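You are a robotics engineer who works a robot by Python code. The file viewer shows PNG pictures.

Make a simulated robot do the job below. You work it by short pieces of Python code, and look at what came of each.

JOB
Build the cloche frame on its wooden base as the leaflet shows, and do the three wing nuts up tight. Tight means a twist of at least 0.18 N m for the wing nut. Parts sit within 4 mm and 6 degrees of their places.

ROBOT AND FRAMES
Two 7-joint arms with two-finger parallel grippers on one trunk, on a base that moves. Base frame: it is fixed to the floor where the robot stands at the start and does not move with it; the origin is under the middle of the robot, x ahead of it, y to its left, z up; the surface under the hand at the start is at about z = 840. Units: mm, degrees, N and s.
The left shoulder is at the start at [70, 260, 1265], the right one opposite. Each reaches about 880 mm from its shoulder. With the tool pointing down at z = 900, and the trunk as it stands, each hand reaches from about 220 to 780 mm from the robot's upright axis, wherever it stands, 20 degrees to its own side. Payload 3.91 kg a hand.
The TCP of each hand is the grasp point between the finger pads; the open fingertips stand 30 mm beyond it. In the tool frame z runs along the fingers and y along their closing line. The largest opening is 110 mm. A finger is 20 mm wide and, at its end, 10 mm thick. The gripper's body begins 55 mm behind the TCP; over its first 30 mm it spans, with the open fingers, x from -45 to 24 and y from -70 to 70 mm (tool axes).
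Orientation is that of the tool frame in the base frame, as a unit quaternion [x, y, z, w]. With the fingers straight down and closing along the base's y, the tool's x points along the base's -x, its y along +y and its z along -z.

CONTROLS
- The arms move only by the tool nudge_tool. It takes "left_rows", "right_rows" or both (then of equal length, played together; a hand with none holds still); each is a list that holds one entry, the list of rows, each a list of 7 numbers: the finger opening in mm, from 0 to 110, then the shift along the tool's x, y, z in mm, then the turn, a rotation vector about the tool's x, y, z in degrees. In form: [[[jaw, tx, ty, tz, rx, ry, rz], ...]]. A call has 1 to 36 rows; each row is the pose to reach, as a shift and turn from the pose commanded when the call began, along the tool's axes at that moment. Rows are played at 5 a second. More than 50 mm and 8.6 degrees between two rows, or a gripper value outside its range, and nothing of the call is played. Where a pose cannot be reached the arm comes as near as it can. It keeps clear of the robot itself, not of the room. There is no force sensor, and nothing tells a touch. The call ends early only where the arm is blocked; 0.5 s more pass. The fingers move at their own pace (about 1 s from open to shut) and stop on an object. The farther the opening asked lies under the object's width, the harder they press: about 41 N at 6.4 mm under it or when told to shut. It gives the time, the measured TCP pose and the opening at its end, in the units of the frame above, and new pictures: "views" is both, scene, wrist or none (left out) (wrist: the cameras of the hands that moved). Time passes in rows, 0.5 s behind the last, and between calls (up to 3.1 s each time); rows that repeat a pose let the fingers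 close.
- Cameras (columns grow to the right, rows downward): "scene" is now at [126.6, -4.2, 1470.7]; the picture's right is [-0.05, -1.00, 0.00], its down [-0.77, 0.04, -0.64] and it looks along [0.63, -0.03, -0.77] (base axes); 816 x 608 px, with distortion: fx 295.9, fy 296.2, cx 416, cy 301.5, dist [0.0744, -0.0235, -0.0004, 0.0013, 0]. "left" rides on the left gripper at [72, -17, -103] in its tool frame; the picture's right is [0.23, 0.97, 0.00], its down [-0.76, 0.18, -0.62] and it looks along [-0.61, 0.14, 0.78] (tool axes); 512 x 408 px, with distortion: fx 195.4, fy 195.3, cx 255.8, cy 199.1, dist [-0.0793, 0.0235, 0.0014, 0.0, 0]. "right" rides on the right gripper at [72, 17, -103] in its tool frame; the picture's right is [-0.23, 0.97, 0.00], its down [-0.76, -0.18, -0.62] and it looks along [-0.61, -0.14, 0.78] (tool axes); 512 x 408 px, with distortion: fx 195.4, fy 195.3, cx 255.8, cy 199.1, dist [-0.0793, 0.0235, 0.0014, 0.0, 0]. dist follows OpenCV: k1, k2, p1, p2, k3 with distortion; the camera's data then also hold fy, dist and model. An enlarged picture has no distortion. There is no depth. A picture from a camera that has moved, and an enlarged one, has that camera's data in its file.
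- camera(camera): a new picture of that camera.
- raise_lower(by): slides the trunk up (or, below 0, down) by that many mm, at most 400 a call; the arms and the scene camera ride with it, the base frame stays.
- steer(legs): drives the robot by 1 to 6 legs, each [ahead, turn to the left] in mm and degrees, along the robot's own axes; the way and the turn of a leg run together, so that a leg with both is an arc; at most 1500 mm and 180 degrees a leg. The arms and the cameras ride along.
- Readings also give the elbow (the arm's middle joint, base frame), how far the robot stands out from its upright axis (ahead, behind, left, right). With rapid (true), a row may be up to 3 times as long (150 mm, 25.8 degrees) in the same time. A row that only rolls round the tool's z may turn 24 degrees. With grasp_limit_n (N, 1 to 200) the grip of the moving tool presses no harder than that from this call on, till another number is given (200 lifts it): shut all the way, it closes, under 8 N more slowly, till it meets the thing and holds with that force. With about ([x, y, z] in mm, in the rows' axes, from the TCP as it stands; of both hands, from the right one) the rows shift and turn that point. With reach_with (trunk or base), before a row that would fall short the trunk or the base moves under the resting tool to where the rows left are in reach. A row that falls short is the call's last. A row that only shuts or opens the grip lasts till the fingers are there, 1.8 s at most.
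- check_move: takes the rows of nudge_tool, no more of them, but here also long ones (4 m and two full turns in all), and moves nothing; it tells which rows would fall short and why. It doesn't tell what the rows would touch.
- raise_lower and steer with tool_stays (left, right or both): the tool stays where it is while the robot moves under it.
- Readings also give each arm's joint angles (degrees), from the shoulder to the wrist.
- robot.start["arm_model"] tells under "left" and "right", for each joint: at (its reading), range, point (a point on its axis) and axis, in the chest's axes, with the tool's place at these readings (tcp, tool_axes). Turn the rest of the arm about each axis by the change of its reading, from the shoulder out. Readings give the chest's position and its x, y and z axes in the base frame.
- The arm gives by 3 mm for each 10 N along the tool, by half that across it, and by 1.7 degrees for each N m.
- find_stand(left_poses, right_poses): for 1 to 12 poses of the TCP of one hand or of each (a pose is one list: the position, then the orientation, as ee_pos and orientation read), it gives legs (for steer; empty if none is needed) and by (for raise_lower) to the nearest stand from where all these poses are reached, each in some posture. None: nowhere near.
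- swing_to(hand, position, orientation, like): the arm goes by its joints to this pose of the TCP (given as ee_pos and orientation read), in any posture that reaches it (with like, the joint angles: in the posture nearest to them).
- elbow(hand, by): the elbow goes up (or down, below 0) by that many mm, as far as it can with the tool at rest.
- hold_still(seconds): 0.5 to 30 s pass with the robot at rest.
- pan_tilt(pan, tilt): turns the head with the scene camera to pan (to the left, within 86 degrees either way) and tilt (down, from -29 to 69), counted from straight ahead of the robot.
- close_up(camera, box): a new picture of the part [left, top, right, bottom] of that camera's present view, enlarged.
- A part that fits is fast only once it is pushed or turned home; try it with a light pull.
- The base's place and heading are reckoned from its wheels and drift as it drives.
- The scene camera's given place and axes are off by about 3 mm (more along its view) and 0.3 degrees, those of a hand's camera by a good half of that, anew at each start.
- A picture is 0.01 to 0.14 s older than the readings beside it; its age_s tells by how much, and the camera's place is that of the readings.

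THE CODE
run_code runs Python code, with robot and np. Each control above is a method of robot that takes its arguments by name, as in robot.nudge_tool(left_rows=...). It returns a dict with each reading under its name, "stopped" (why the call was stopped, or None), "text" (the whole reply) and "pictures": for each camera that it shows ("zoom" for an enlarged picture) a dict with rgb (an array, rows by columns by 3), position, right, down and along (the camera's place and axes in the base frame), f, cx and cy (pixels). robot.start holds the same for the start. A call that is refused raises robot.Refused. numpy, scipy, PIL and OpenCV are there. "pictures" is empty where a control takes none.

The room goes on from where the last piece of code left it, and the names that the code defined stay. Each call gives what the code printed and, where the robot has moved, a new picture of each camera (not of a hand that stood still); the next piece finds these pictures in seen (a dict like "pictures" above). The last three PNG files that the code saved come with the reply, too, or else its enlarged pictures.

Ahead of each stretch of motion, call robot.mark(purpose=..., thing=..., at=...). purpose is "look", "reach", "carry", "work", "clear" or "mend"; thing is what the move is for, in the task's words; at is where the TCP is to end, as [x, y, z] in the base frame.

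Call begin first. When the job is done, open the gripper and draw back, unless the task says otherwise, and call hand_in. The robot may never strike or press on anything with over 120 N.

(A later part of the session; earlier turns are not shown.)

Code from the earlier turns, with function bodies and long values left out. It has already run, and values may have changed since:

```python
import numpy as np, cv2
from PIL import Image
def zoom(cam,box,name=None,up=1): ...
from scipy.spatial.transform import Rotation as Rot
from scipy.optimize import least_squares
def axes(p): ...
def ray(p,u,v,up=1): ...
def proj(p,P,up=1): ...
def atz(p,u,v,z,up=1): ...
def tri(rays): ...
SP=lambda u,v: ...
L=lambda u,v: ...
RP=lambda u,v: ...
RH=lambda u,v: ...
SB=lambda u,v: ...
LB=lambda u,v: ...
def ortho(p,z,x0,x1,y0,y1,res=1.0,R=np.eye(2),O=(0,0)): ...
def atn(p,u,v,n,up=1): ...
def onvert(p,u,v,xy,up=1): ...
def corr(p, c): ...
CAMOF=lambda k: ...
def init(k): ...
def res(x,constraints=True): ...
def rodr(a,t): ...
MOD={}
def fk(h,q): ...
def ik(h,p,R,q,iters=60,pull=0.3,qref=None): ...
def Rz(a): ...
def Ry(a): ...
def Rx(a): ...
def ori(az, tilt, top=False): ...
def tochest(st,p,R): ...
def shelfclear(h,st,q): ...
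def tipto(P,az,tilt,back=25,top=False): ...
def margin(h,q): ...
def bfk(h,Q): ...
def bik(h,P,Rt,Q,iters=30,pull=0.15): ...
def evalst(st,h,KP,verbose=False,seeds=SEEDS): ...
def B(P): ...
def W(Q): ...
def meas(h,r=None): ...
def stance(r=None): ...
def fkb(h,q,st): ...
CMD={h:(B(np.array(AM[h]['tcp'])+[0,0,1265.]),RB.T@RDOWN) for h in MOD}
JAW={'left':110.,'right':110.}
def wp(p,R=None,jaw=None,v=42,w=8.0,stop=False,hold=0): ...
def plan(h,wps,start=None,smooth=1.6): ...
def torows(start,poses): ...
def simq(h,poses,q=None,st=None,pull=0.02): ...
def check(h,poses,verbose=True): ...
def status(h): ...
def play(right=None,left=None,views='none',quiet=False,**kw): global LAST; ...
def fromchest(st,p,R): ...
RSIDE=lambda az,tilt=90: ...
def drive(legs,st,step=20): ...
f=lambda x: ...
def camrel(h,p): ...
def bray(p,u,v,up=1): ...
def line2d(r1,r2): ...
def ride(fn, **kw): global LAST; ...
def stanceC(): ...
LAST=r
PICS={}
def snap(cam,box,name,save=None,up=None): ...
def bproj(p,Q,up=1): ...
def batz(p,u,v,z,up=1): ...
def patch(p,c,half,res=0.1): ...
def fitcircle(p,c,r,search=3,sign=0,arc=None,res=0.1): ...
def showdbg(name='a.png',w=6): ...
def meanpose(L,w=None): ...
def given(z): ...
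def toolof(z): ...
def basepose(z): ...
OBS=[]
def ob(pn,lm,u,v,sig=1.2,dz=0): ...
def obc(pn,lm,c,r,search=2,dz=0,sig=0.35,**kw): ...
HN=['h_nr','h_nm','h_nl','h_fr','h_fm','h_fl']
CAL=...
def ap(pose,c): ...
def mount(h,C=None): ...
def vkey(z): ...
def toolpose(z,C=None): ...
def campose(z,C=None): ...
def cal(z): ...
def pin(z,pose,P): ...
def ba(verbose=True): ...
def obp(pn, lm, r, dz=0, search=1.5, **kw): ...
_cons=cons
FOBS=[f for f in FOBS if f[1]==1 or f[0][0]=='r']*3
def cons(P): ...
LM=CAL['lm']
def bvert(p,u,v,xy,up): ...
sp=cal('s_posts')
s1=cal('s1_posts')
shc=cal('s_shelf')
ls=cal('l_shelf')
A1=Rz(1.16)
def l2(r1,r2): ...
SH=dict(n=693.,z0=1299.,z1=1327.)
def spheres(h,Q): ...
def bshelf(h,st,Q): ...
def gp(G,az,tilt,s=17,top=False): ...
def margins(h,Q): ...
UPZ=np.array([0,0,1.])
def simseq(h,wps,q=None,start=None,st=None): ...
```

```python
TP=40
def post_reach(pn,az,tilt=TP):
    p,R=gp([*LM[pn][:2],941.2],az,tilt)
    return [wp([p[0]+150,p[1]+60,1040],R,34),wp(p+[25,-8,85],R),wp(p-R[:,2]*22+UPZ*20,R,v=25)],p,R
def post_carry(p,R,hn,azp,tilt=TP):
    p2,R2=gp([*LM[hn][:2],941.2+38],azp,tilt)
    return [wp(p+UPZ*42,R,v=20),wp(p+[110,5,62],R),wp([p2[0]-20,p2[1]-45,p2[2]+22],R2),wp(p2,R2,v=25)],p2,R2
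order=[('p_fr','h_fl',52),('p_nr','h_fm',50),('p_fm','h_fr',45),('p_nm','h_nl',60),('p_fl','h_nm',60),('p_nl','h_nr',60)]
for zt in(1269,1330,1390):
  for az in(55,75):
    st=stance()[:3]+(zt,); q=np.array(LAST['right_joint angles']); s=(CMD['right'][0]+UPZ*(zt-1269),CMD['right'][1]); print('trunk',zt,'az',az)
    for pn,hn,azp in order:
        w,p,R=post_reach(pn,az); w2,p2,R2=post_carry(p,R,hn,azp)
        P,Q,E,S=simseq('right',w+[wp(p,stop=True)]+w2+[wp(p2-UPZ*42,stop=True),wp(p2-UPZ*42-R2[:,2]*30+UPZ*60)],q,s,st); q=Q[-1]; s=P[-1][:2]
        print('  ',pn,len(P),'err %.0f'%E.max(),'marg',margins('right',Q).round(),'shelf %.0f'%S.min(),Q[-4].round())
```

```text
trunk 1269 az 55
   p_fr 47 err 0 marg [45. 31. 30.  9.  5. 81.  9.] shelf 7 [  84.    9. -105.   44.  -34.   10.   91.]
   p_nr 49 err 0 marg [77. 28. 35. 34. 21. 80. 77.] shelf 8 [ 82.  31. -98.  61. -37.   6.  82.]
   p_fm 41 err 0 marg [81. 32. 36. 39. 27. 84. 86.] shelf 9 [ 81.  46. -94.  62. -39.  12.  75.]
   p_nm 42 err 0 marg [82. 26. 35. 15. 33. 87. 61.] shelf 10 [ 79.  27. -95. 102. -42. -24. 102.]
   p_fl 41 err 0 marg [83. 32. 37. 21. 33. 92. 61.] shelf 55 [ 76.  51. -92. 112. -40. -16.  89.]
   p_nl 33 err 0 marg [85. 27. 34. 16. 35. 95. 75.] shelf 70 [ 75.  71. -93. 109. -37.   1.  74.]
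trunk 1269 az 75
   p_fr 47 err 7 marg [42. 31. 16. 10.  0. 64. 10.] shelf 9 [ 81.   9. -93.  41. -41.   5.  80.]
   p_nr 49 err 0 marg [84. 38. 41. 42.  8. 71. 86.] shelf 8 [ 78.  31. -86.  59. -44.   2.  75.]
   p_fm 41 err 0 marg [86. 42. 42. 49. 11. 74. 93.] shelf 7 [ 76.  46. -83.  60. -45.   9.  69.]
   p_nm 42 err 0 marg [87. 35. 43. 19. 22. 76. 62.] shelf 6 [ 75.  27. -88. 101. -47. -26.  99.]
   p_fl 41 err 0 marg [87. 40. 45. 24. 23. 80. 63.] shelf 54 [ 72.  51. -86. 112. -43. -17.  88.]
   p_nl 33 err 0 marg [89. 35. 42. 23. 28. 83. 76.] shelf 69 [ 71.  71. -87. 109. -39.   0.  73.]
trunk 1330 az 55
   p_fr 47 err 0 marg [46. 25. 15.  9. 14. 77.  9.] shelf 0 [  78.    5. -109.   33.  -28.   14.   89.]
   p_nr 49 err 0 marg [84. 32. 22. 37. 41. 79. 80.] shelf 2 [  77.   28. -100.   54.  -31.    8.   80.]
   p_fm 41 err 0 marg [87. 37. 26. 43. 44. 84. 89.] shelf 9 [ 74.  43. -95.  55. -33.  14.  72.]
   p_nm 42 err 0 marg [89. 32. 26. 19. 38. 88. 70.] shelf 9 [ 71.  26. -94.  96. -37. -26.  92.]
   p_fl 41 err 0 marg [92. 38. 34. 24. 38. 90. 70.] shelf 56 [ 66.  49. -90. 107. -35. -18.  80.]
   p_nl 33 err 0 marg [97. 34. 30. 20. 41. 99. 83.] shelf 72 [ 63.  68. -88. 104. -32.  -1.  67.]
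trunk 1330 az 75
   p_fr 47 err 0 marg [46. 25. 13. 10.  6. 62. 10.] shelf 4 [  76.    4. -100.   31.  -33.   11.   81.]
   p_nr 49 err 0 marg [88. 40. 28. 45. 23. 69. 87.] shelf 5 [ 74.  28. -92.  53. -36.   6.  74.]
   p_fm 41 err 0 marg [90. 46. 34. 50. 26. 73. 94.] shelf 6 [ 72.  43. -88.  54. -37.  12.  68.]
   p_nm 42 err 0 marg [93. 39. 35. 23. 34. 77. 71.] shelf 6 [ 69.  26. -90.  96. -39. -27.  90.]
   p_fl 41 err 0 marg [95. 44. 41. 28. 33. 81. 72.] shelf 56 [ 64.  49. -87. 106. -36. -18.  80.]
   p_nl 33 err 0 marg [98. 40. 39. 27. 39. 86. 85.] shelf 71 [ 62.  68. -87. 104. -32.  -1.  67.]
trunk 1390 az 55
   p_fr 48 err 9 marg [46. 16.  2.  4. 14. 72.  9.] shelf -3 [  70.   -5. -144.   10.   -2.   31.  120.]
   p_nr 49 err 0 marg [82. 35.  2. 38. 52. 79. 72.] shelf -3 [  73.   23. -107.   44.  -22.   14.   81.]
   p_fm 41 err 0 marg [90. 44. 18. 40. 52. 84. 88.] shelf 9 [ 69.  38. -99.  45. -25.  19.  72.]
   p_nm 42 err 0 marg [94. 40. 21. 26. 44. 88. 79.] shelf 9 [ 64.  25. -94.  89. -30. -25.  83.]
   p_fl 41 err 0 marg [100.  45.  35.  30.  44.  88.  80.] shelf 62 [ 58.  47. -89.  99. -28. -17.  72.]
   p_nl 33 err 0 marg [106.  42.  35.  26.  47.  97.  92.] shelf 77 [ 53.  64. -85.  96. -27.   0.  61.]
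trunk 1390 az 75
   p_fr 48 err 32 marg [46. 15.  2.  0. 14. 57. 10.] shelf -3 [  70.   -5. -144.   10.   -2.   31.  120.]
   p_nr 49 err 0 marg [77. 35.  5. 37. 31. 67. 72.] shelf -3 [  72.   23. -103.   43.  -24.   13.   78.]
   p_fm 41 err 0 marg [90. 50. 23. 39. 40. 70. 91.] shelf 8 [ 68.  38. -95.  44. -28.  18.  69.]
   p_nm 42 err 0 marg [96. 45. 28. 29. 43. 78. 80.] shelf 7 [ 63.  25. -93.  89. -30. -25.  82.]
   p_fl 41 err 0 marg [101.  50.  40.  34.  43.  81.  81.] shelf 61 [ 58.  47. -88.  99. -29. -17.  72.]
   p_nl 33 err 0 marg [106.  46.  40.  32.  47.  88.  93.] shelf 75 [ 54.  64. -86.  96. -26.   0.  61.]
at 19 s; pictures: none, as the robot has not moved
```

```python
TP=45; ZG=939.3
def post_pose(xy,az,dz=0): return gp([xy[0],xy[1],ZG+dz],az,TP,s=19.5)
def go(h,wps,views='none',**kw):
    P=plan(h,wps); Q,E,S=simq(h,P)
    if E.max()>2 or S.min()<kw.pop('minshelf',8): print('sim err',E.max(),'shelf',S.min(),S.argmin(),margins(h,Q)); raise RuntimeError('plan')
    kw.pop('minshelf',None); return play(**{h:P},views=views,**kw)
p,R=post_pose(LM['p_fr'],55)
w=[wp([p[0]+150,p[1]+110,1075],ori(50,43),34),wp(p+[10,-25,75],R),wp(p-R[:,2]*30+UPZ*8,R,v=25)]
P=plan('right',w); check('right',P); Q,E,S=simq('right',P); print(margins('right',Q))
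def clearance(poses,obst):
    # lowest gap between sample points of the hand and upright cylinders (n,u,radius,top)
    G=np.array([[x,y,z] for x in(-45,-10,24) for y in np.linspace(-70,70,15) for z in(-55,-85,-115)]+[[x,y,z] for x in(60,75,95) for y in(0,18,36) for z in(-92,-110,-135)],float); best=(1e9,)
    for i,(p,R,j) in enumerate(poses):
        Fg=np.array([[x,s*(j/2+y),z] for s in(-1,1) for x in(-10,0,10) for z in np.linspace(30,-55,18) for y in(0,10 if z>10 else 16)])
        X=np.r_[G,Fg]@R.T+p
        for k,(n,u,r,top) in obst.items():
            d=np.hypot(np.maximum(np.hypot(X[:,0]-n,X[:,1]-u)-r,0),np.maximum(X[:,2]-top,0)).min()
            if d<best[0]: best=(round(d,1),i,k)
    return best
OBST={k:(LM[k][0],LM[k][1],8,984) for k in LM if k.startswith('p_')}
OBST.update({'hoop%d_%d'%(i,t):(665+t,17.5-45*i,10,891+np.sqrt(105**2-t*t)+(25 if t==0 else 8)) for i in range(3) for t in range(-105,106,15)})
print(clearance(P,OBST))
```

```text
right 16 rows | every row is in reach | sim err 0.0 shelf min 103 at 0 q [ 103.  113. -111.   80.  -69.   40.   17.]
[45.29 34.47 33.12  8.95  7.7  74.56  8.97]
(np.float64(4.1), 13, 'p_fr')
at 19 s; pictures: scene
```

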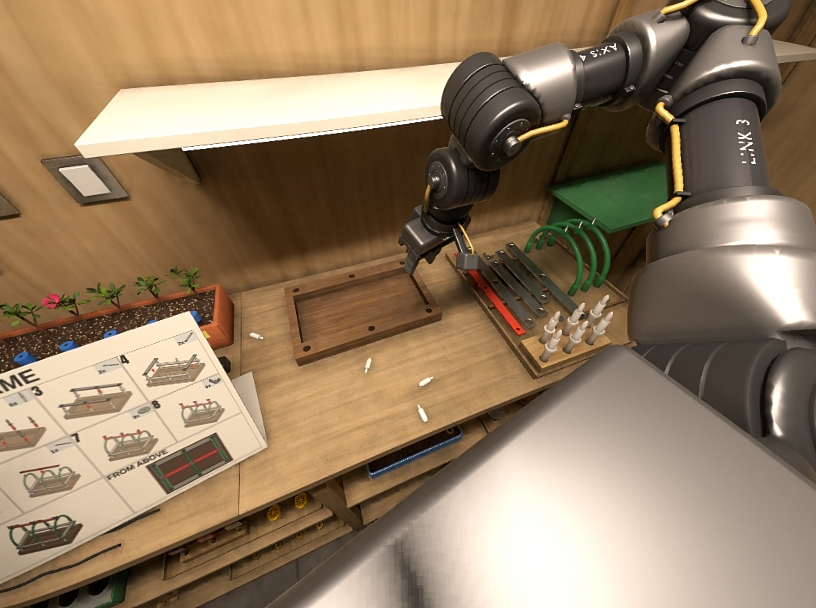

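```python
def post_approach(pn,az):
    p,R=post_pose(LM[pn],az); lat=R[:,1]
    return [wp(p-R[:,2]*50+UPZ*62-lat*8,R,38),wp(p-R[:,2]*42+UPZ*30,R,v=30),wp(p-R[:,2]*30+UPZ*8,R,v=20)],p,R
w,p,R=post_approach('p_fr',55); w=[wp([p[0]+150,p[1]+110,1085],ori(50,43),38)]+w
P=plan('right',w); print(clearance(P,OBST),clearance(P,{k:v for k,v in OBST.items() if k!='p_fr'}))
robot.mark(purpose='reach',thing='post',at=[float(x) for x in W(p)])
r=go('right',w)
def snapat(cam,Q,half,name,save=None,up=None):
    # enlarged picture round a bench point; half = half width in pixels of the plain picture
    full=robot.camera(camera=cam)['pictures'][cam]; full['cam']=cam; full['t']=LAST['t']
    if cam!='scene': full['cmd']=CMD[cam]; full['meas']=meas(cam)
    u,v=bproj(cal(full),Q)[0]; H,Wd=full['rgb'].shape[:2]; hh=half*H/Wd
    u=np.clip(u,half,Wd-half); v=np.clip(v,hh,H-hh)
    return snap(cam,[u-half,v-hh,u+half,v+hh],name,save,up)
def draw(name,pts,save,circles=(),lines=()):
    z=cal(name); up=z['up']; im=np.array(Image.fromarray(z['rgb']).resize((int(z['rgb'].shape[1]*up),int(z['rgb'].shape[0]*up)),Image.LANCZOS))
    for q in pts:
        u,v=bproj(z,q,up)[0]
        if abs(u)<5000 and abs(v)<5000: cv2.drawMarker(im,(int(round(u)),int(round(v))),(255,0,255),cv2.MARKER_CROSS,11,1)
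    for c in circles:
        a=np.radians(np.arange(0,360,12)); Rm=c[2] if len(c)>2 else np.eye(3); X=np.array(c[0])+np.c_[np.cos(a),np.sin(a),0*a]@Rm.T*c[1]
        for u,v in bproj(z,X,up):
            if abs(u)<5000 and abs(v)<5000: cv2.circle(im,(int(round(u)),int(round(v))),1,(0,255,255),-1)
    for a,b in lines:
        for u,v in bproj(z,np.linspace(a,b,25),up):
            if abs(u)<5000 and abs(v)<5000: cv2.circle(im,(int(round(u)),int(round(v))),1,(0,255,0),-1)
    Image.fromarray(im).save(save)
PN=[k for k in LM if k.startswith('p_')]
snapat('right',LM['p_fr']-[0,0,55],130,'r2')
draw('r2',[LM[k] for k in PN],'a.png',[([*LM[k][:2],923.6],12) for k in PN])
```

```text
(np.float64(12.2), 16, 'p_fr') (np.float64(16.1), 16, 'p_nr')
right t 22.9 at [424.5   62.39 982.8 ] meas-cmd [-1.77  2.51  0.5 ] [ 0.01  0.   -0.53] open 37.9 
   q [  89.9  112.4 -107.9   83.2  -55.7   44.8   23.6] shelf 307 trunk 1269.5 stopped None
at 23 s; pictures: scene, right, a.png
```

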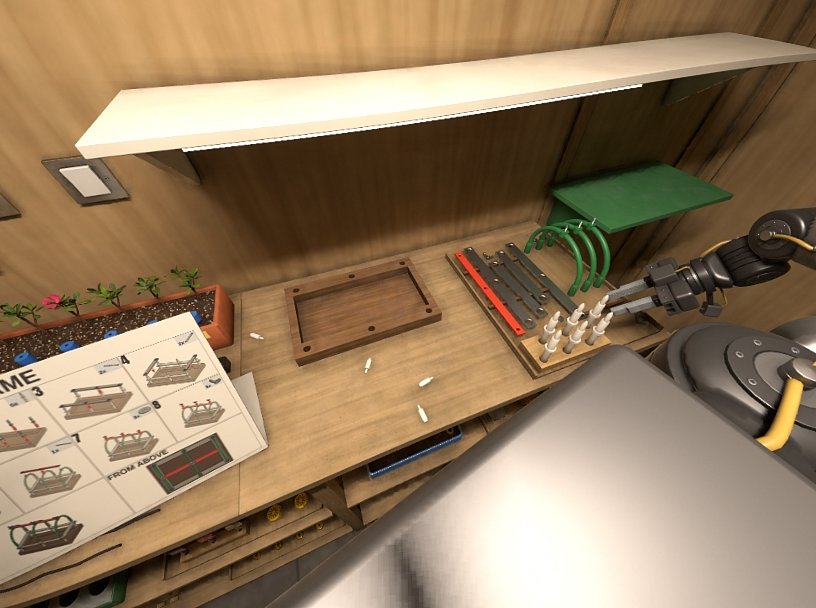

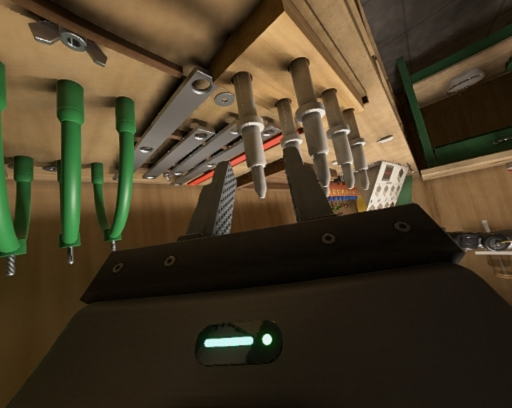

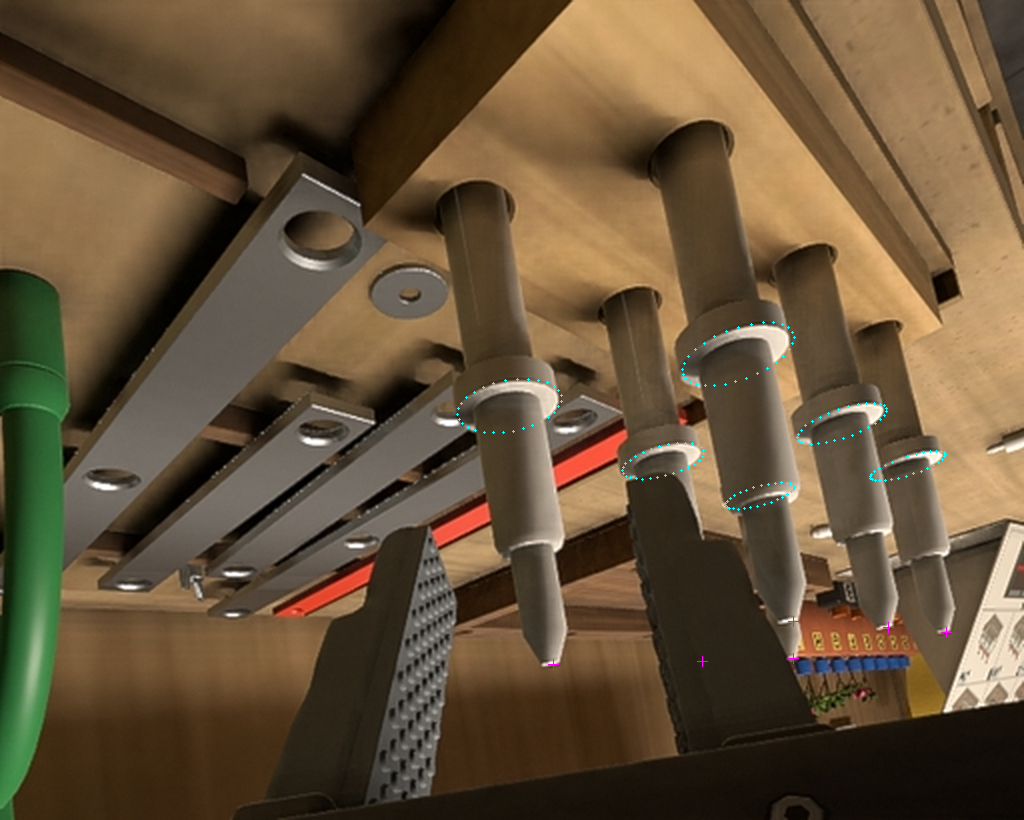

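```python
def dpose(a,b): return np.r_[a[0]-b[0],np.degrees(Rot.from_matrix(a[1]@b[1].T).as_rotvec())]
for k in('r1_base','r2'):
    z=PICS[k]; print(k,'meas',dpose(z['meas'],z['cmd']),'cam',dpose(toolof(z),z['cmd']),'fk',dpose(z['fk'],z['cmd']))
def basepose(z):
    if z['cam']=='scene': return given(z)
    return meanpose([toolof(z)]+[z[k] for k in('meas','fk') if k in z]+([z['cmd']] if z.get('pre') else []))
for z in PICS.values(): z.pop('bp',None)
for lm,uv in dict(p_fr=(551,663),p_nr=(790,619),p_nm=(885,626),p_nl=(943,631),washer=(409,294),LB_mid=(112,479),SB_near=(322,432),LA_near=(574,421),SB_far=(133,584),SA_far=(237,572),LA_mid=(360,543)).items(): ob('r2',lm,*uv,1.5)
print(obp('r2','LB_near',10.5))
ba(); LM=CAL['lm']
for k,v in CAL['views'].items(): print(k,v)
for k in('r1_base','r2'): print(k,dpose(toolpose(PICS[k]),PICS[k]['cmd']))
print([ (k,LM[k]) for k in PN+HN]); showdbg()
```

```text
r1_base meas [ 0.53 -0.39  0.5   0.06 -0.02 -0.32] cam [-0.78  1.06  0.27  0.15 -0.06 -0.31] fk [ 0.3   0.17  1.16  0.15 -0.15 -0.29]
r2 meas [-1.77  2.51  0.5   0.01  0.   -0.53] cam [-1.68  2.94  0.48  0.13  0.   -0.46] fk [-3.07  1.95 -0.55  0.08 -0.01 -0.49]
(array([0.65, 0.96, 0.  ]), np.float64(10.137378199150724), np.float64(0.6279664043995586))
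cost 39.13158944735749 n 432 pitch [159.95 209.96]
scene [-0.21  1.97 -5.33  0.04 -0.04  0.12]
right [-2.92  0.62  5.13 -0.03 -0.11  0.1 ]
left [-0.8   0.31  2.3  -0.05  0.    0.19]
T [-13.84 -17.59  -0.9 ]
fing [10.03  0.87]
mount [ 70.68  14.82 -99.98] [  72.19  -16.2  -101.6 ]
  outlier r_tray2 c_top [3.2  1.37]
finger res [ 0.4  0.9 -0.9 -0.9 -0.5  0.3  0.7 -0.3 -0.  -0.1 -0.7 -0.3  0.5  1.3  0.2 -0.6 -0.   0.1 -0.1  0.3  0.1 -0.5  0.4  0.9 -0.9 -0.9 -0.5  0.3  0.7 -0.3 -0.
 -0.1 -0.7 -0.3  0.5  1.3  0.2 -0.6 -0.   0.1 -0.1  0.3  0.1 -0.5  0.4  0.9 -0.9 -0.9 -0.5  0.3  0.7 -0.3 -0.  -0.1 -0.7 -0.3  0.5  1.3  0.2 -0.6 -0.   0.1
 -0.1  0.3  0.1 -0.5]
('left', 0.0) [ 0.04  0.06  0.04 -0.01 -0.    0.  ]
('right', 0.0) [-0.22  0.09  0.01  0.04  0.01  0.02]
('right', 6.7) [ 0.11 -0.05  0.08 -0.   -0.03  0.02]
('right', 19.0) [-0.06  0.13  0.05 -0.04  0.01  0.01]
('right', 22.9) [ 0.01  0.02 -0.35 -0.03 -0.01 -0.01]
('scene', 0.0) [ 0.1   0.19 -0.1   0.02 -0.02  0.01]
('scene', 2.0) [ 0.03  0.1  -0.09 -0.03  0.01  0.01]
('scene', 19.0) [-0.14 -0.2   0.09  0.01  0.   -0.02]
r1_base [ 0.05  0.42  0.62  0.16 -0.05 -0.3 ]
r2 [-2.33  2.27  0.39  0.09  0.01 -0.47]
[('p_fl', array([450.09, 219.06, 983.72])), ('p_fm', array([448.27, 154.3 , 983.73])), ('p_fr', array([446.56,  89.25, 983.7 ])), ('p_nl', array([409.08, 250.15, 983.76])), ('p_nm', array([407.38, 185.26, 983.65])), ('p_nr', array([405.35, 120.24, 983.67])), ('h_nr', array([647.31, 433.09, 874.67])), ('h_nm', array([650.6 , 593.01, 874.67])), ('h_nl', array([653.81, 752.93, 874.67])), ('h_fr', array([857.22, 428.83, 874.67])), ('h_fm', array([860.51, 588.74, 874.67])), ('h_fl', array([863.72, 748.65, 874.67]))]
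at 23 s; pictures: a.png
```

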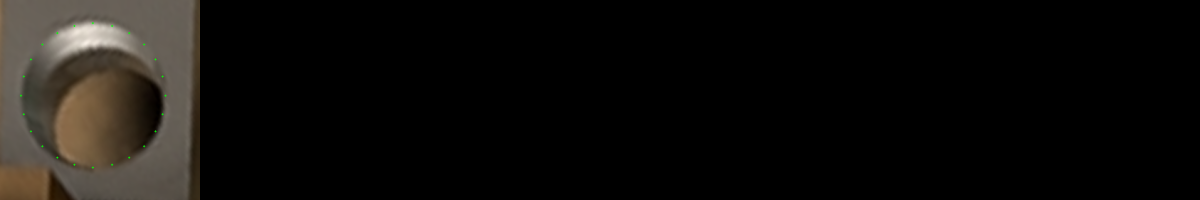

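```python
PAIRS={'right':[],'left':[]}
def est(h,pic=None):
    L=[meas(h),fkb(h,LAST[h+'_joint angles'],stance())[:2]]
    if pic is not None: L.append(toolof(pic))
    return meanpose(L)
def retie(h,e=None,verbose=True):
    if e is not None: PAIRS[h].append([CMD[h],e])
    Pq=PAIRS[h][-14:]; o=np.mean([c[0] for c,e in Pq],0)
    def T(x,c): A=Rot.from_rotvec(np.radians(x[3:])).as_matrix(); return A@(c[0]-o)+o+x[:3],A@c[1]
    x=least_squares(lambda x:np.concatenate([dpose(e,T(x,c))/[.7,.7,.7,.15,.15,.15] for c,e in Pq]),np.zeros(6)).x
    for pr_ in PAIRS[h]: pr_[0]=T(x,pr_[0])
    CMD[h]=T(x,CMD[h])
    if verbose: print('retie',x,'residual now',dpose(Pq[-1][1],Pq[-1][0]))
PAIRS['right']=[[PICS[k]['cmd'],toolpose(PICS[k])] for k in('r1_base','r2')]; retie('right')
p,R=post_pose(LM['p_fr'],55)
robot.mark(purpose='reach',thing='post',at=[float(x) for x in W(p)])
r=go('right',[wp(p,R,30,v=14,stop=True)])
print(dpose(est('right'),CMD['right']))
snapat('right',LM['p_fr']-[0,0,55],85,'r3'); z=PICS['r3']
draw('r3',[LM[k] for k in PN],'a.png',[([*LM[k][:2],923.6],12) for k in PN])
snapat('scene',LM['p_fr']-[0,0,45],60,'s3','b.png')
```

```text
retie [-1.14  1.34  0.5   0.1  -0.02 -0.37] residual now [ 0.17  0.3   0.26 -0.01  0.02 -0.09]
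right t 24.4 at [439.07  77.02 951.6 ] meas-cmd [ 0.42 -0.94 -1.49] [ 0.28 -0.08  0.32] open 29.9 
   q [  94.3  110.3 -116.5   84.1  -49.1   42.9   26.4] shelf 314 trunk 1269.5 stopped None
[ 0.28 -0.33 -1.19  0.24 -0.11  0.25]
at 24 s; pictures: scene, right, a.png, b.png
```

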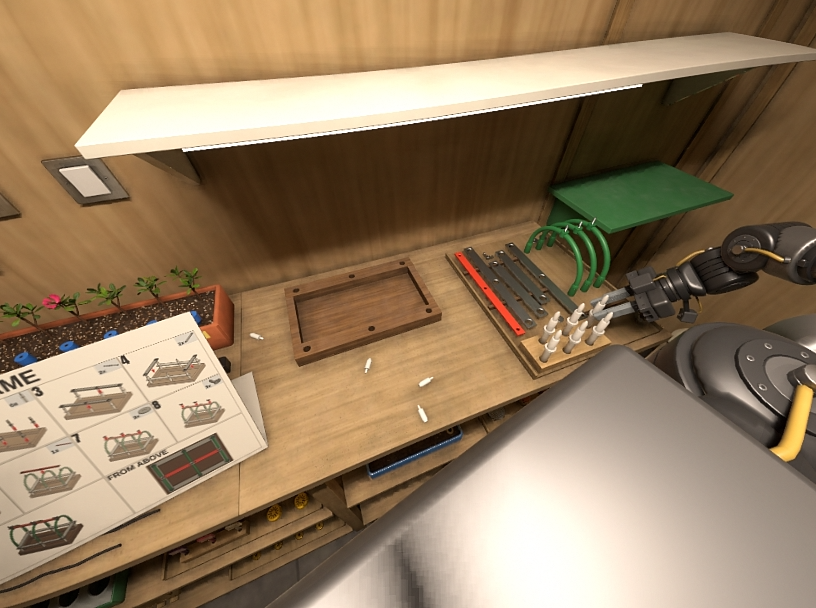

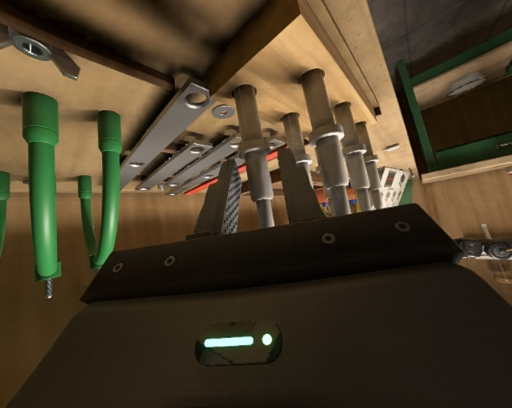

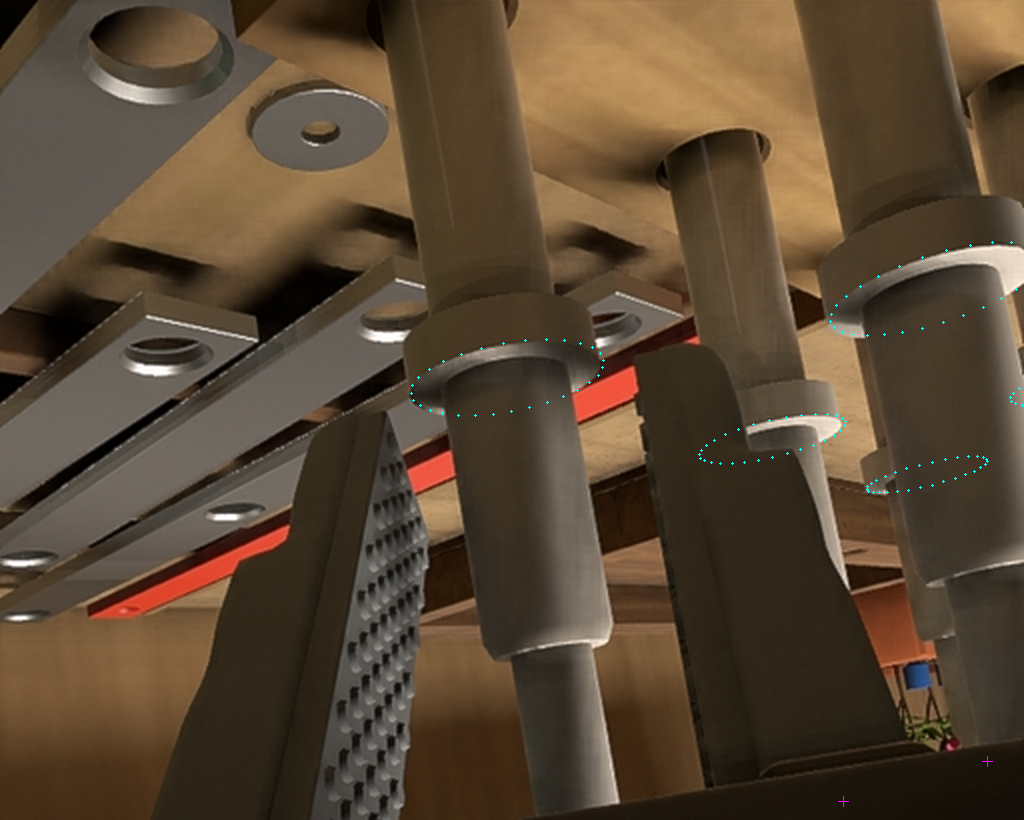

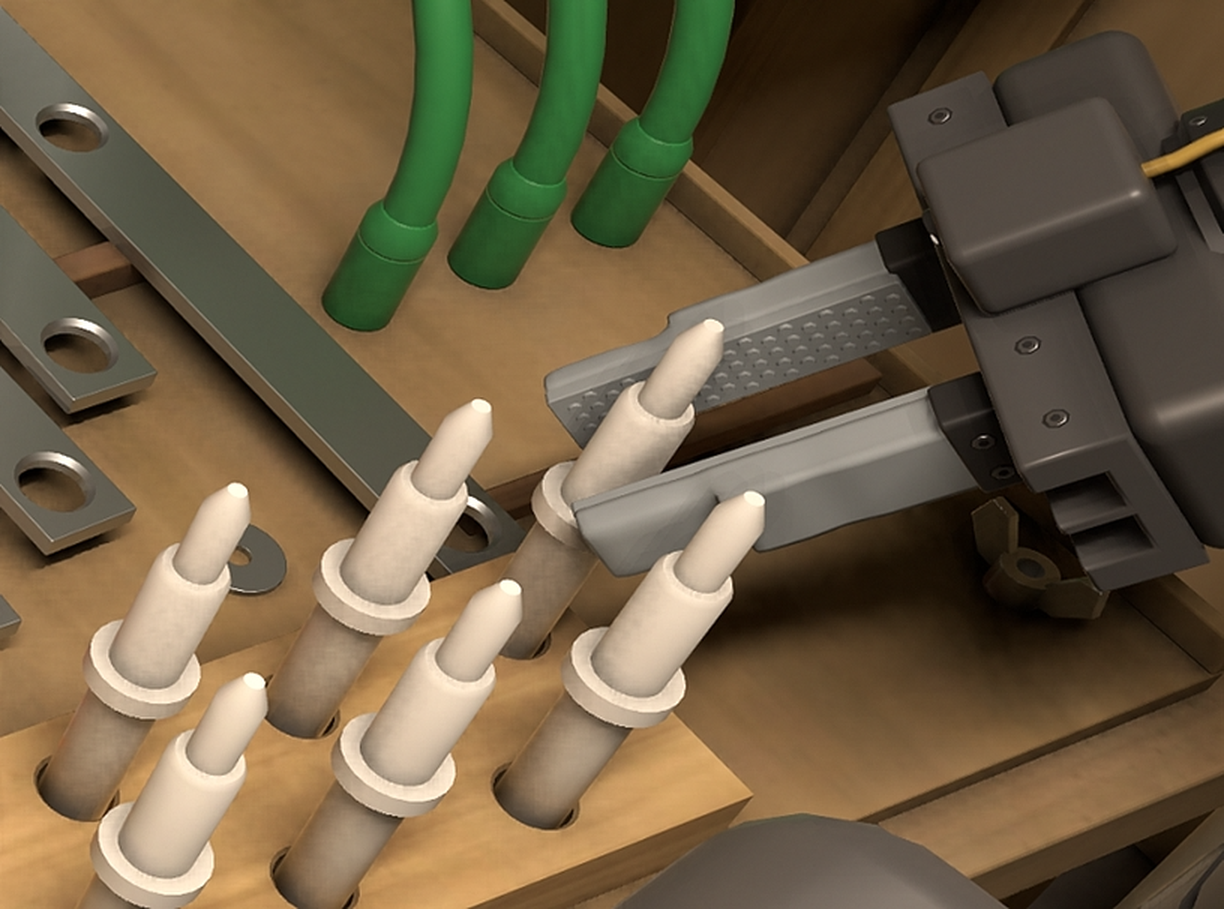

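```python
retie('right',est('right',PICS['r3']))
def shut(h,j=0): return [(CMD[h][0],CMD[h][1],j)]
def post_carry(pn,hn,azp):
    p,R=CMD['right']; p2,R2=post_pose(LM[hn],azp,40)
    return [wp(p+UPZ*12,R,v=12),wp(p+UPZ*48,R,v=24),wp(p+[120,0,70],R),wp([p2[0]-30,p2[1]-50,p2[2]+12],R2),wp(p2,R2,v=25)],p2,R2
w,p2,R2=post_carry('p_fr','h_fl',52); JAW['right']=0
P=plan('right',w); check('right',P); OBST.pop('p_fr'); print(clearance(P,OBST))
robot.mark(purpose='carry',thing='post',at=[float(x) for x in W(p2-UPZ*44)])
r=play(right=shut('right')+P)
print(dpose(est('right'),CMD['right']))
snapat('right',LM['h_fl']+[0,0,35],75,'r4'); snapat('scene',LM['h_fl']+[0,0,50],45,'s4')
def post_in_tool(grasp,xy):
    gp_,gR=grasp; return gR.T@(np.array([xy[0],xy[1],923.6])-gp_),gR.T@UPZ
PT=post_in_tool(toolpose(PICS['r3']),LM['p_fr']); PT[0][1]=0; print(PT)
def drawpost(name,save,hn,tp):
    c=tp[0]+tp[1]@PT[0]; a=tp[1]@PT[1]
    draw(name,[c+a*60.1],save,[(c,12),(c-a*6,12),(c-a*70,8),(c-a*74.6,6),(LM[hn],9.5)]); print('post bottom - hole',c-a*74.6-LM[hn],'axis',a)
drawpost('r4','a.png','h_fl',toolpose(PICS['r4'])); drawpost('s4','b.png','h_fl',toolpose(PICS['r4']))
```

```text
retie [ 0.13  0.08 -0.32  0.07 -0.02  0.05] residual now [ 0.11  0.11 -0.47  0.14 -0.07  0.17]
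right 25 rows | every row is in reach | sim err 0.0 shelf min 43 at 24 q [ 84.  14. -98.  51. -34.   4.  88.]
(np.float64(27.5), 1, 'p_nr')
right t 30.4 at [854.17 738.38 992.3 ] meas-cmd [-1.06  0.59 -0.79] [-0.03 -0.15 -0.03] open 14.2 
   q [  86.1   13.9 -103.6   52.7  -30.8    5.5   92.4] shelf 44 trunk 1266.8 stopped None
[-0.88  0.82 -0.25 -0.03 -0.14  0.01]
(array([10.84,  0.  , 29.59]), array([-0.71,  0.  , -0.7 ]))
post bottom - hole [-0.58  0.22 14.67] axis [-0.    0.01  1.  ]
post bottom - hole [-0.58  0.22 14.67] axis [-0.    0.01  1.  ]
at 30 s; pictures: scene, right, a.png, b.png
```

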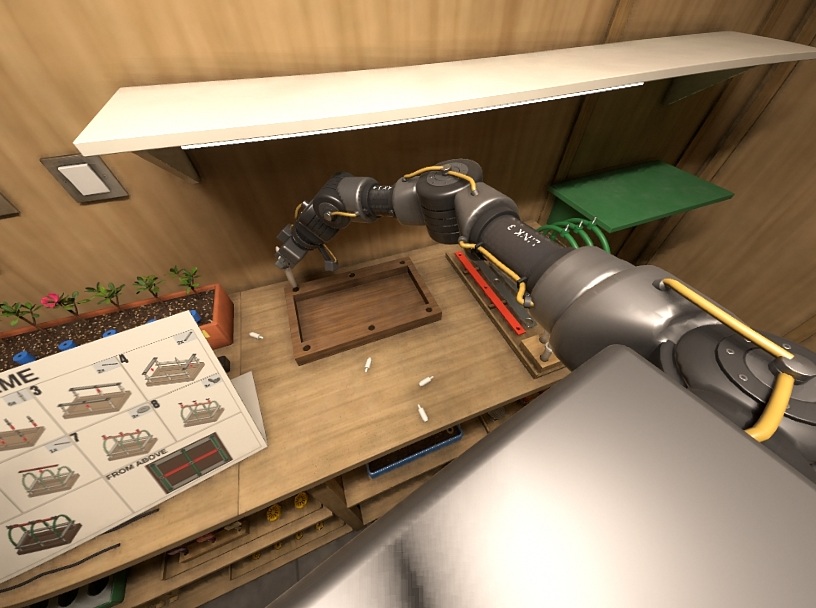

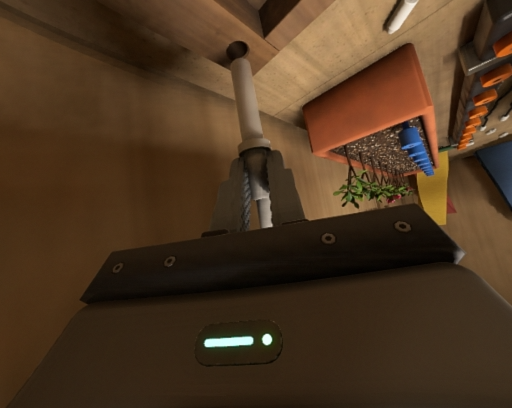

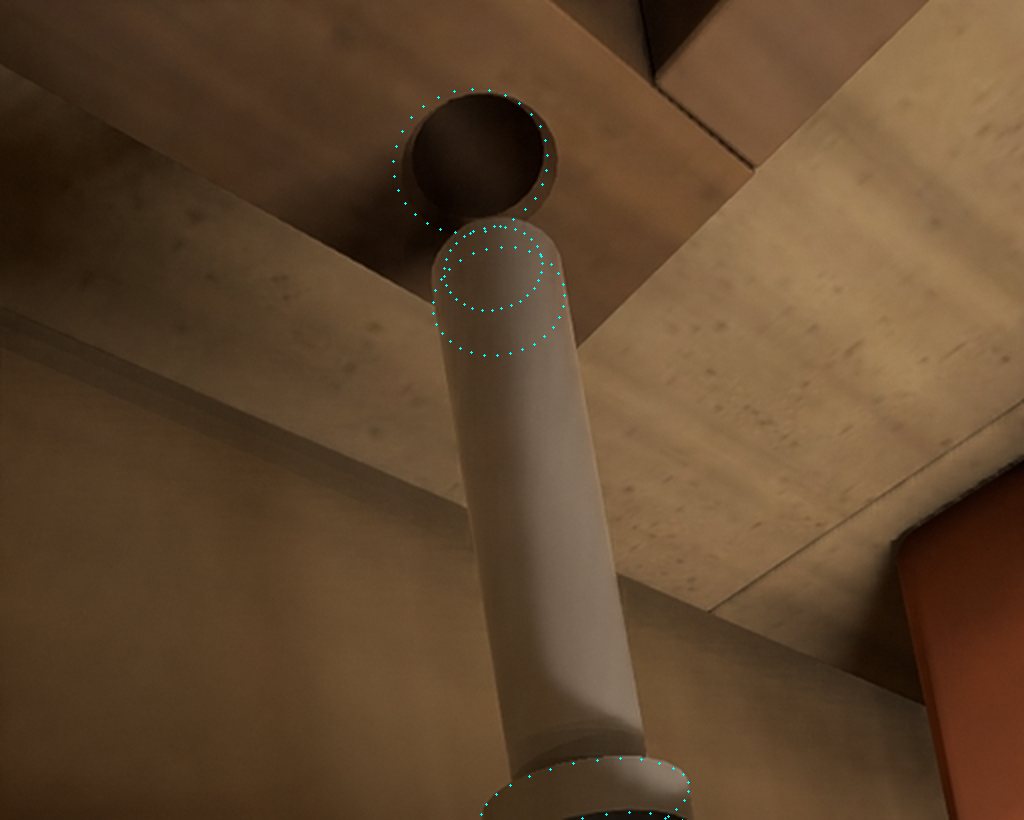

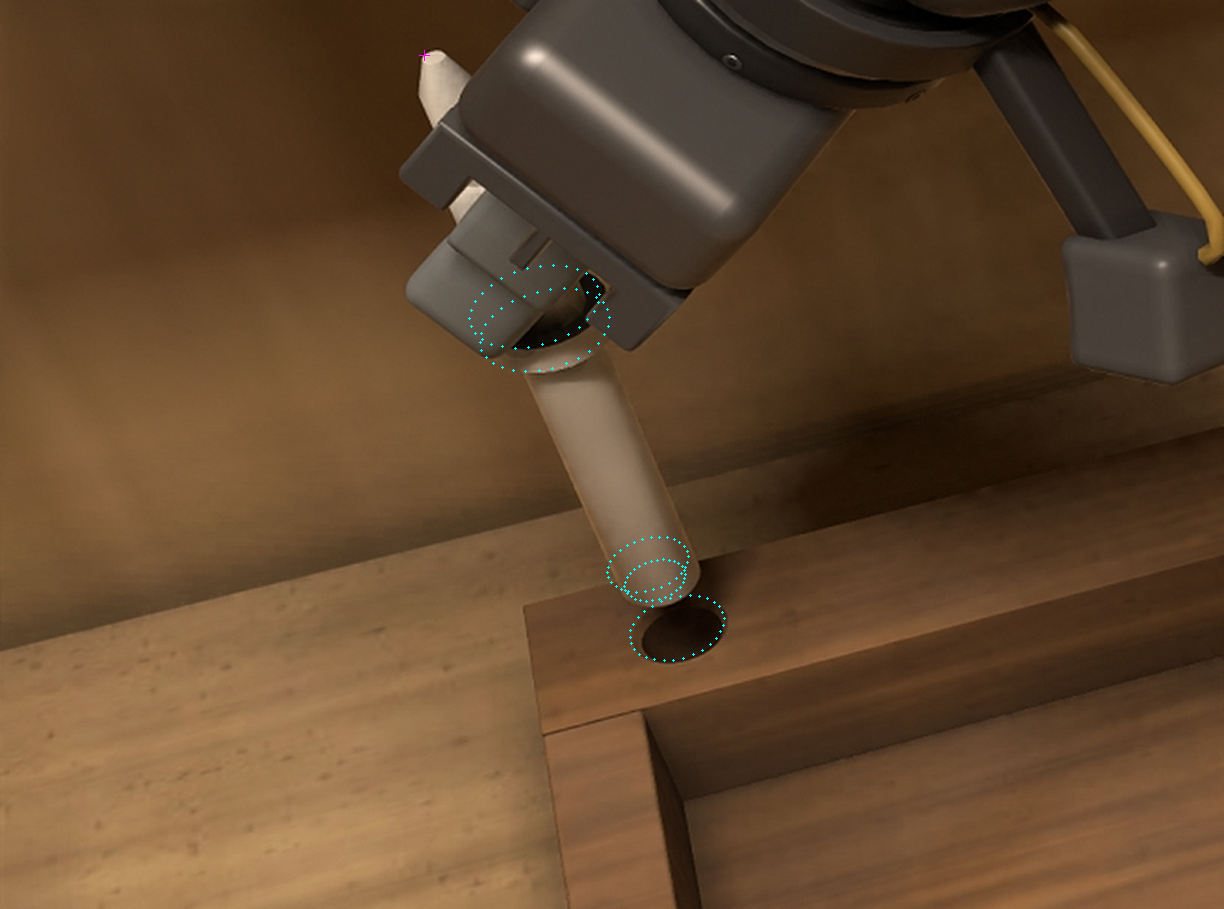

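```python
def perp(p,Q):
    d=Q-campose(p)[0]; d/=np.linalg.norm(d); return np.eye(3)-np.outer(d,d)
def post_offset(rn,sn,hn,dbg='a.png'):
    tp=toolpose(PICS[rn]); c=tp[0]+tp[1]@PT[0]; a=tp[1]@PT[1]; bot=c-a*74.6; A=[np.eye(3)/0.8]; b=[np.zeros(3)]
    for n,sig in((rn,.2),(sn,.35)):
        if n is None: continue
        p=cal(n); d=LM[hn]-campose(p)[0]; az=np.degrees(np.arctan2(d[1],d[0]))
        xh,rh,sh_=fitcircle(p,LM[hn],9.5,2,sign=1,arc=(az+50,az+310)); xp,rp,sp_=fitcircle(p,bot,7.9,2,arc=(az+90,az+270))
        e=(xp-bot)-(xh-LM[hn]); print('  ',n,'hole',xh-LM[hn],round(rh,1),'post',xp-bot,round(rp,1)); M=perp(p,bot)/sig; A.append(M); b.append(M@e)
    x=np.linalg.lstsq(np.vstack(A),np.concatenate(b),rcond=None)[0]; showdbg(dbg); print('correction',x,'post bottom - hole',bot+x-LM[hn]); return bot+x-LM[hn]
off=post_offset('r4','s4','h_fl')
```

```text
r4 hole [-0.12  1.3   0.  ] 9.6 post [0.26 0.66 0.  ] 7.9
   s4 hole [-0.79 -0.45  0.  ] 9.6 post [-0.56 -1.13  0.  ] 7.8
correction [ 0.37 -0.6  -0.04] post bottom - hole [-0.21 -0.38 14.63]
at 30 s; pictures: a.png
```

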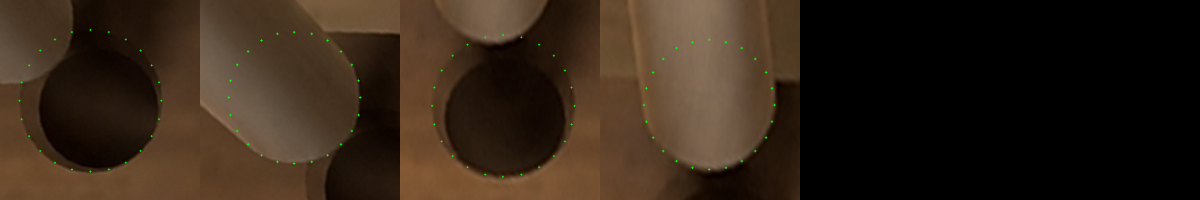

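```python
retie('right',toolpose(PICS['r4']))
p,R=CMD['right']; p0=p-off*[1,1,0]; ztop=p[2]-off[2]   # TCP height at which the post's foot is level with the base's top
robot.mark(purpose='work',thing='post',at=[float(x) for x in W([p0[0],p0[1],ztop-30])])
r=go('right',[wp([p0[0],p0[1],ztop+6],v=6),wp([p0[0],p0[1],ztop-22],v=6)])
print('dev',dpose(est('right'),CMD['right']))
snapat('right',LM['h_fl']+[0,0,25],85,'r5','a.png')
```

```text
retie [-0.09  0.26 -0.14 -0.03 -0.01  0.04] residual now [-0.03  0.63 -0.27 -0.06 -0.13 -0.02]
right t 32.2 at [854.69 738.15 955.7 ] meas-cmd [-0.42 -0.45 -0.46] [-0.18 -0.14  0.01] open 14.2 
   q [  82.2   12.2 -103.8   48.4  -28.2    6.1   89.9] shelf 44 trunk 1266.8 stopped None
dev [-0.28  0.57 -0.38 -0.12 -0.12  0.01]
at 32 s; pictures: scene, right, a.png
```

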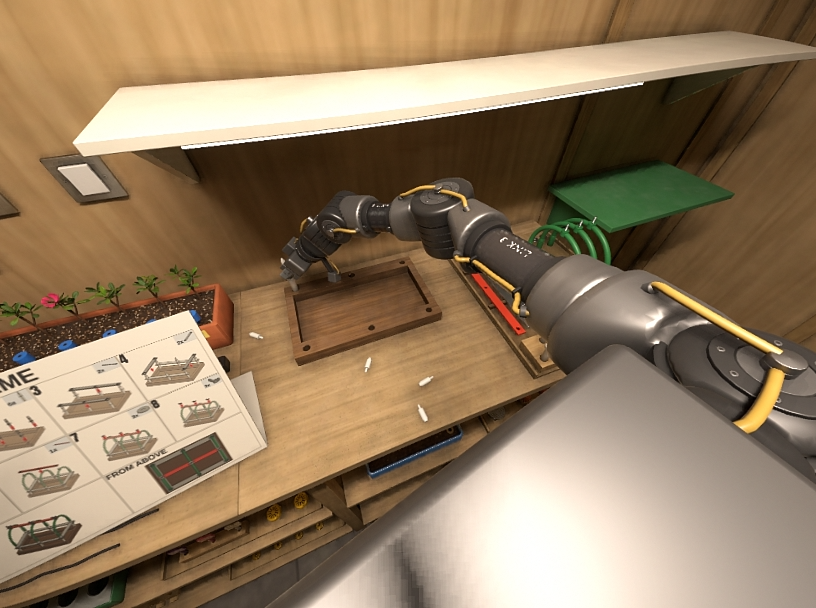

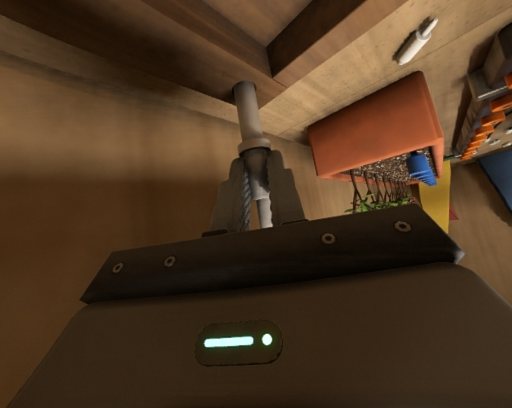

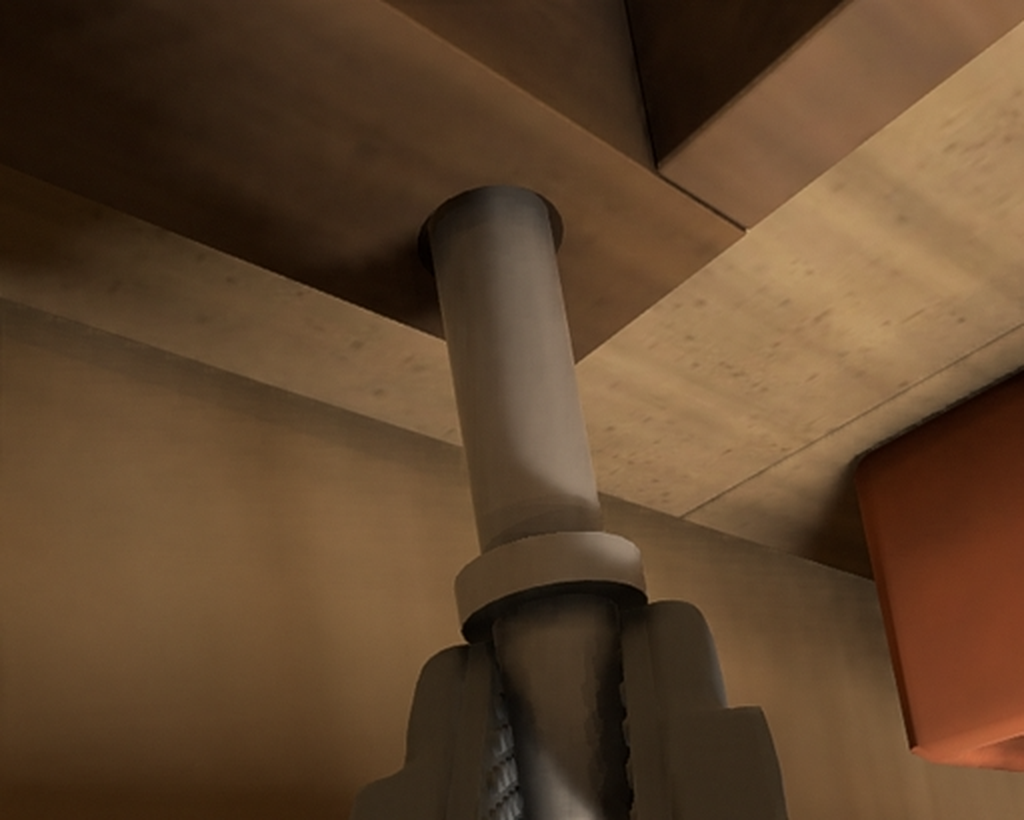

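```python
r=go('right',[wp([p0[0],p0[1],ztop-33],v=3.5)])
e=est('right'); print('dev',dpose(e,CMD['right']),'depth',ztop-e[0][2])
snapat('right',LM['h_fl']+[0,0,25],85,'r6','a.png')
```

```text
right t 33.3 at [854.85 739.39 948.8 ] meas-cmd [-0.26  0.79  3.64] [ 0.05 -0.28  0.06] open 14.2 
   q [  81.4   11.9 -103.8   47.4  -27.5    6.3   89.3] shelf 44 trunk 1267.1 stopped None
dev [-0.22  0.2   3.87  0.05 -0.27  0.01] depth 29.131593315234113
at 33 s; pictures: scene, right, a.png
```

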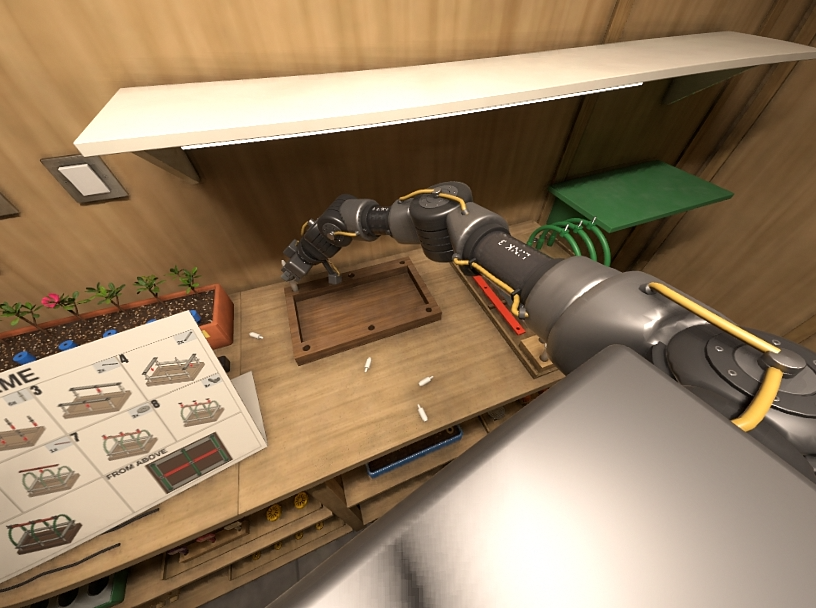

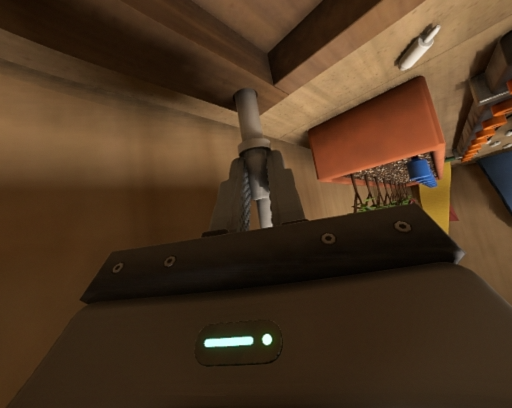

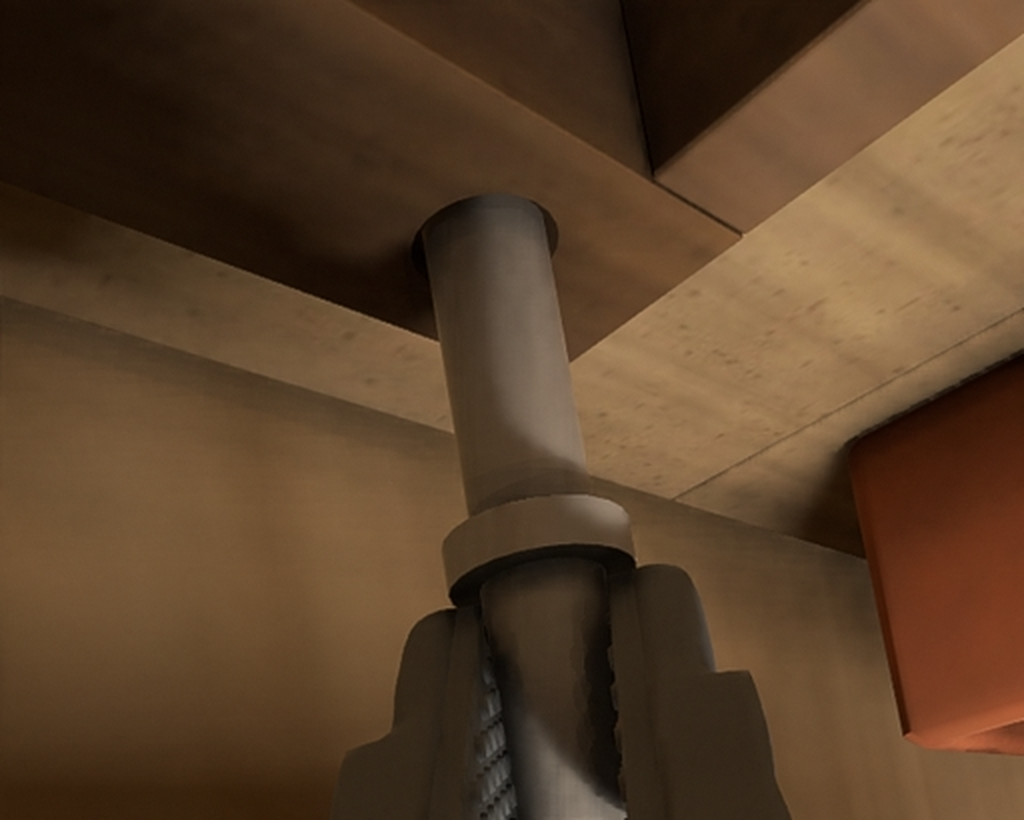

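```python
r=go('right',[wp([p0[0],p0[1],ztop-37.5],v=3.5)])
e=est('right'); print('dev',dpose(e,CMD['right']),'depth',ztop-e[0][2])
r=go('right',[wp([p0[0],p0[1],ztop-27.5],v=4)])
e=est('right'); print('dev',dpose(e,CMD['right']),'depth',ztop-e[0][2])
snapat('right',LM['h_fl']+[0,0,25],85,'r7','a.png')
```

```text
right t 34.4 at [855.26 738.91 949.2 ] meas-cmd [0.14 0.31 8.54] [ 0.37 -0.63 -0.06] open 14.2 
   q [  81.1   12.2 -103.5   47.7  -27.     6.    89. ] shelf 45 trunk 1267.5 stopped None
dev [-0.25  0.11  8.39  0.38 -0.6  -0.06] depth 29.106680385226355
right t 35.4 at [854.39 739.75 948.7 ] meas-cmd [-0.72  1.15 -1.96] [-0.03 -0.16  0.04] open 14.2 
   q [  81.4   12.1 -103.4   47.8  -27.9    6.1   89.1] shelf 44 trunk 1265.9 stopped None
dev [-0.41  0.67 -2.   -0.02 -0.14  0.06] depth 29.49600085434099
at 35 s; pictures: scene, a.png
```

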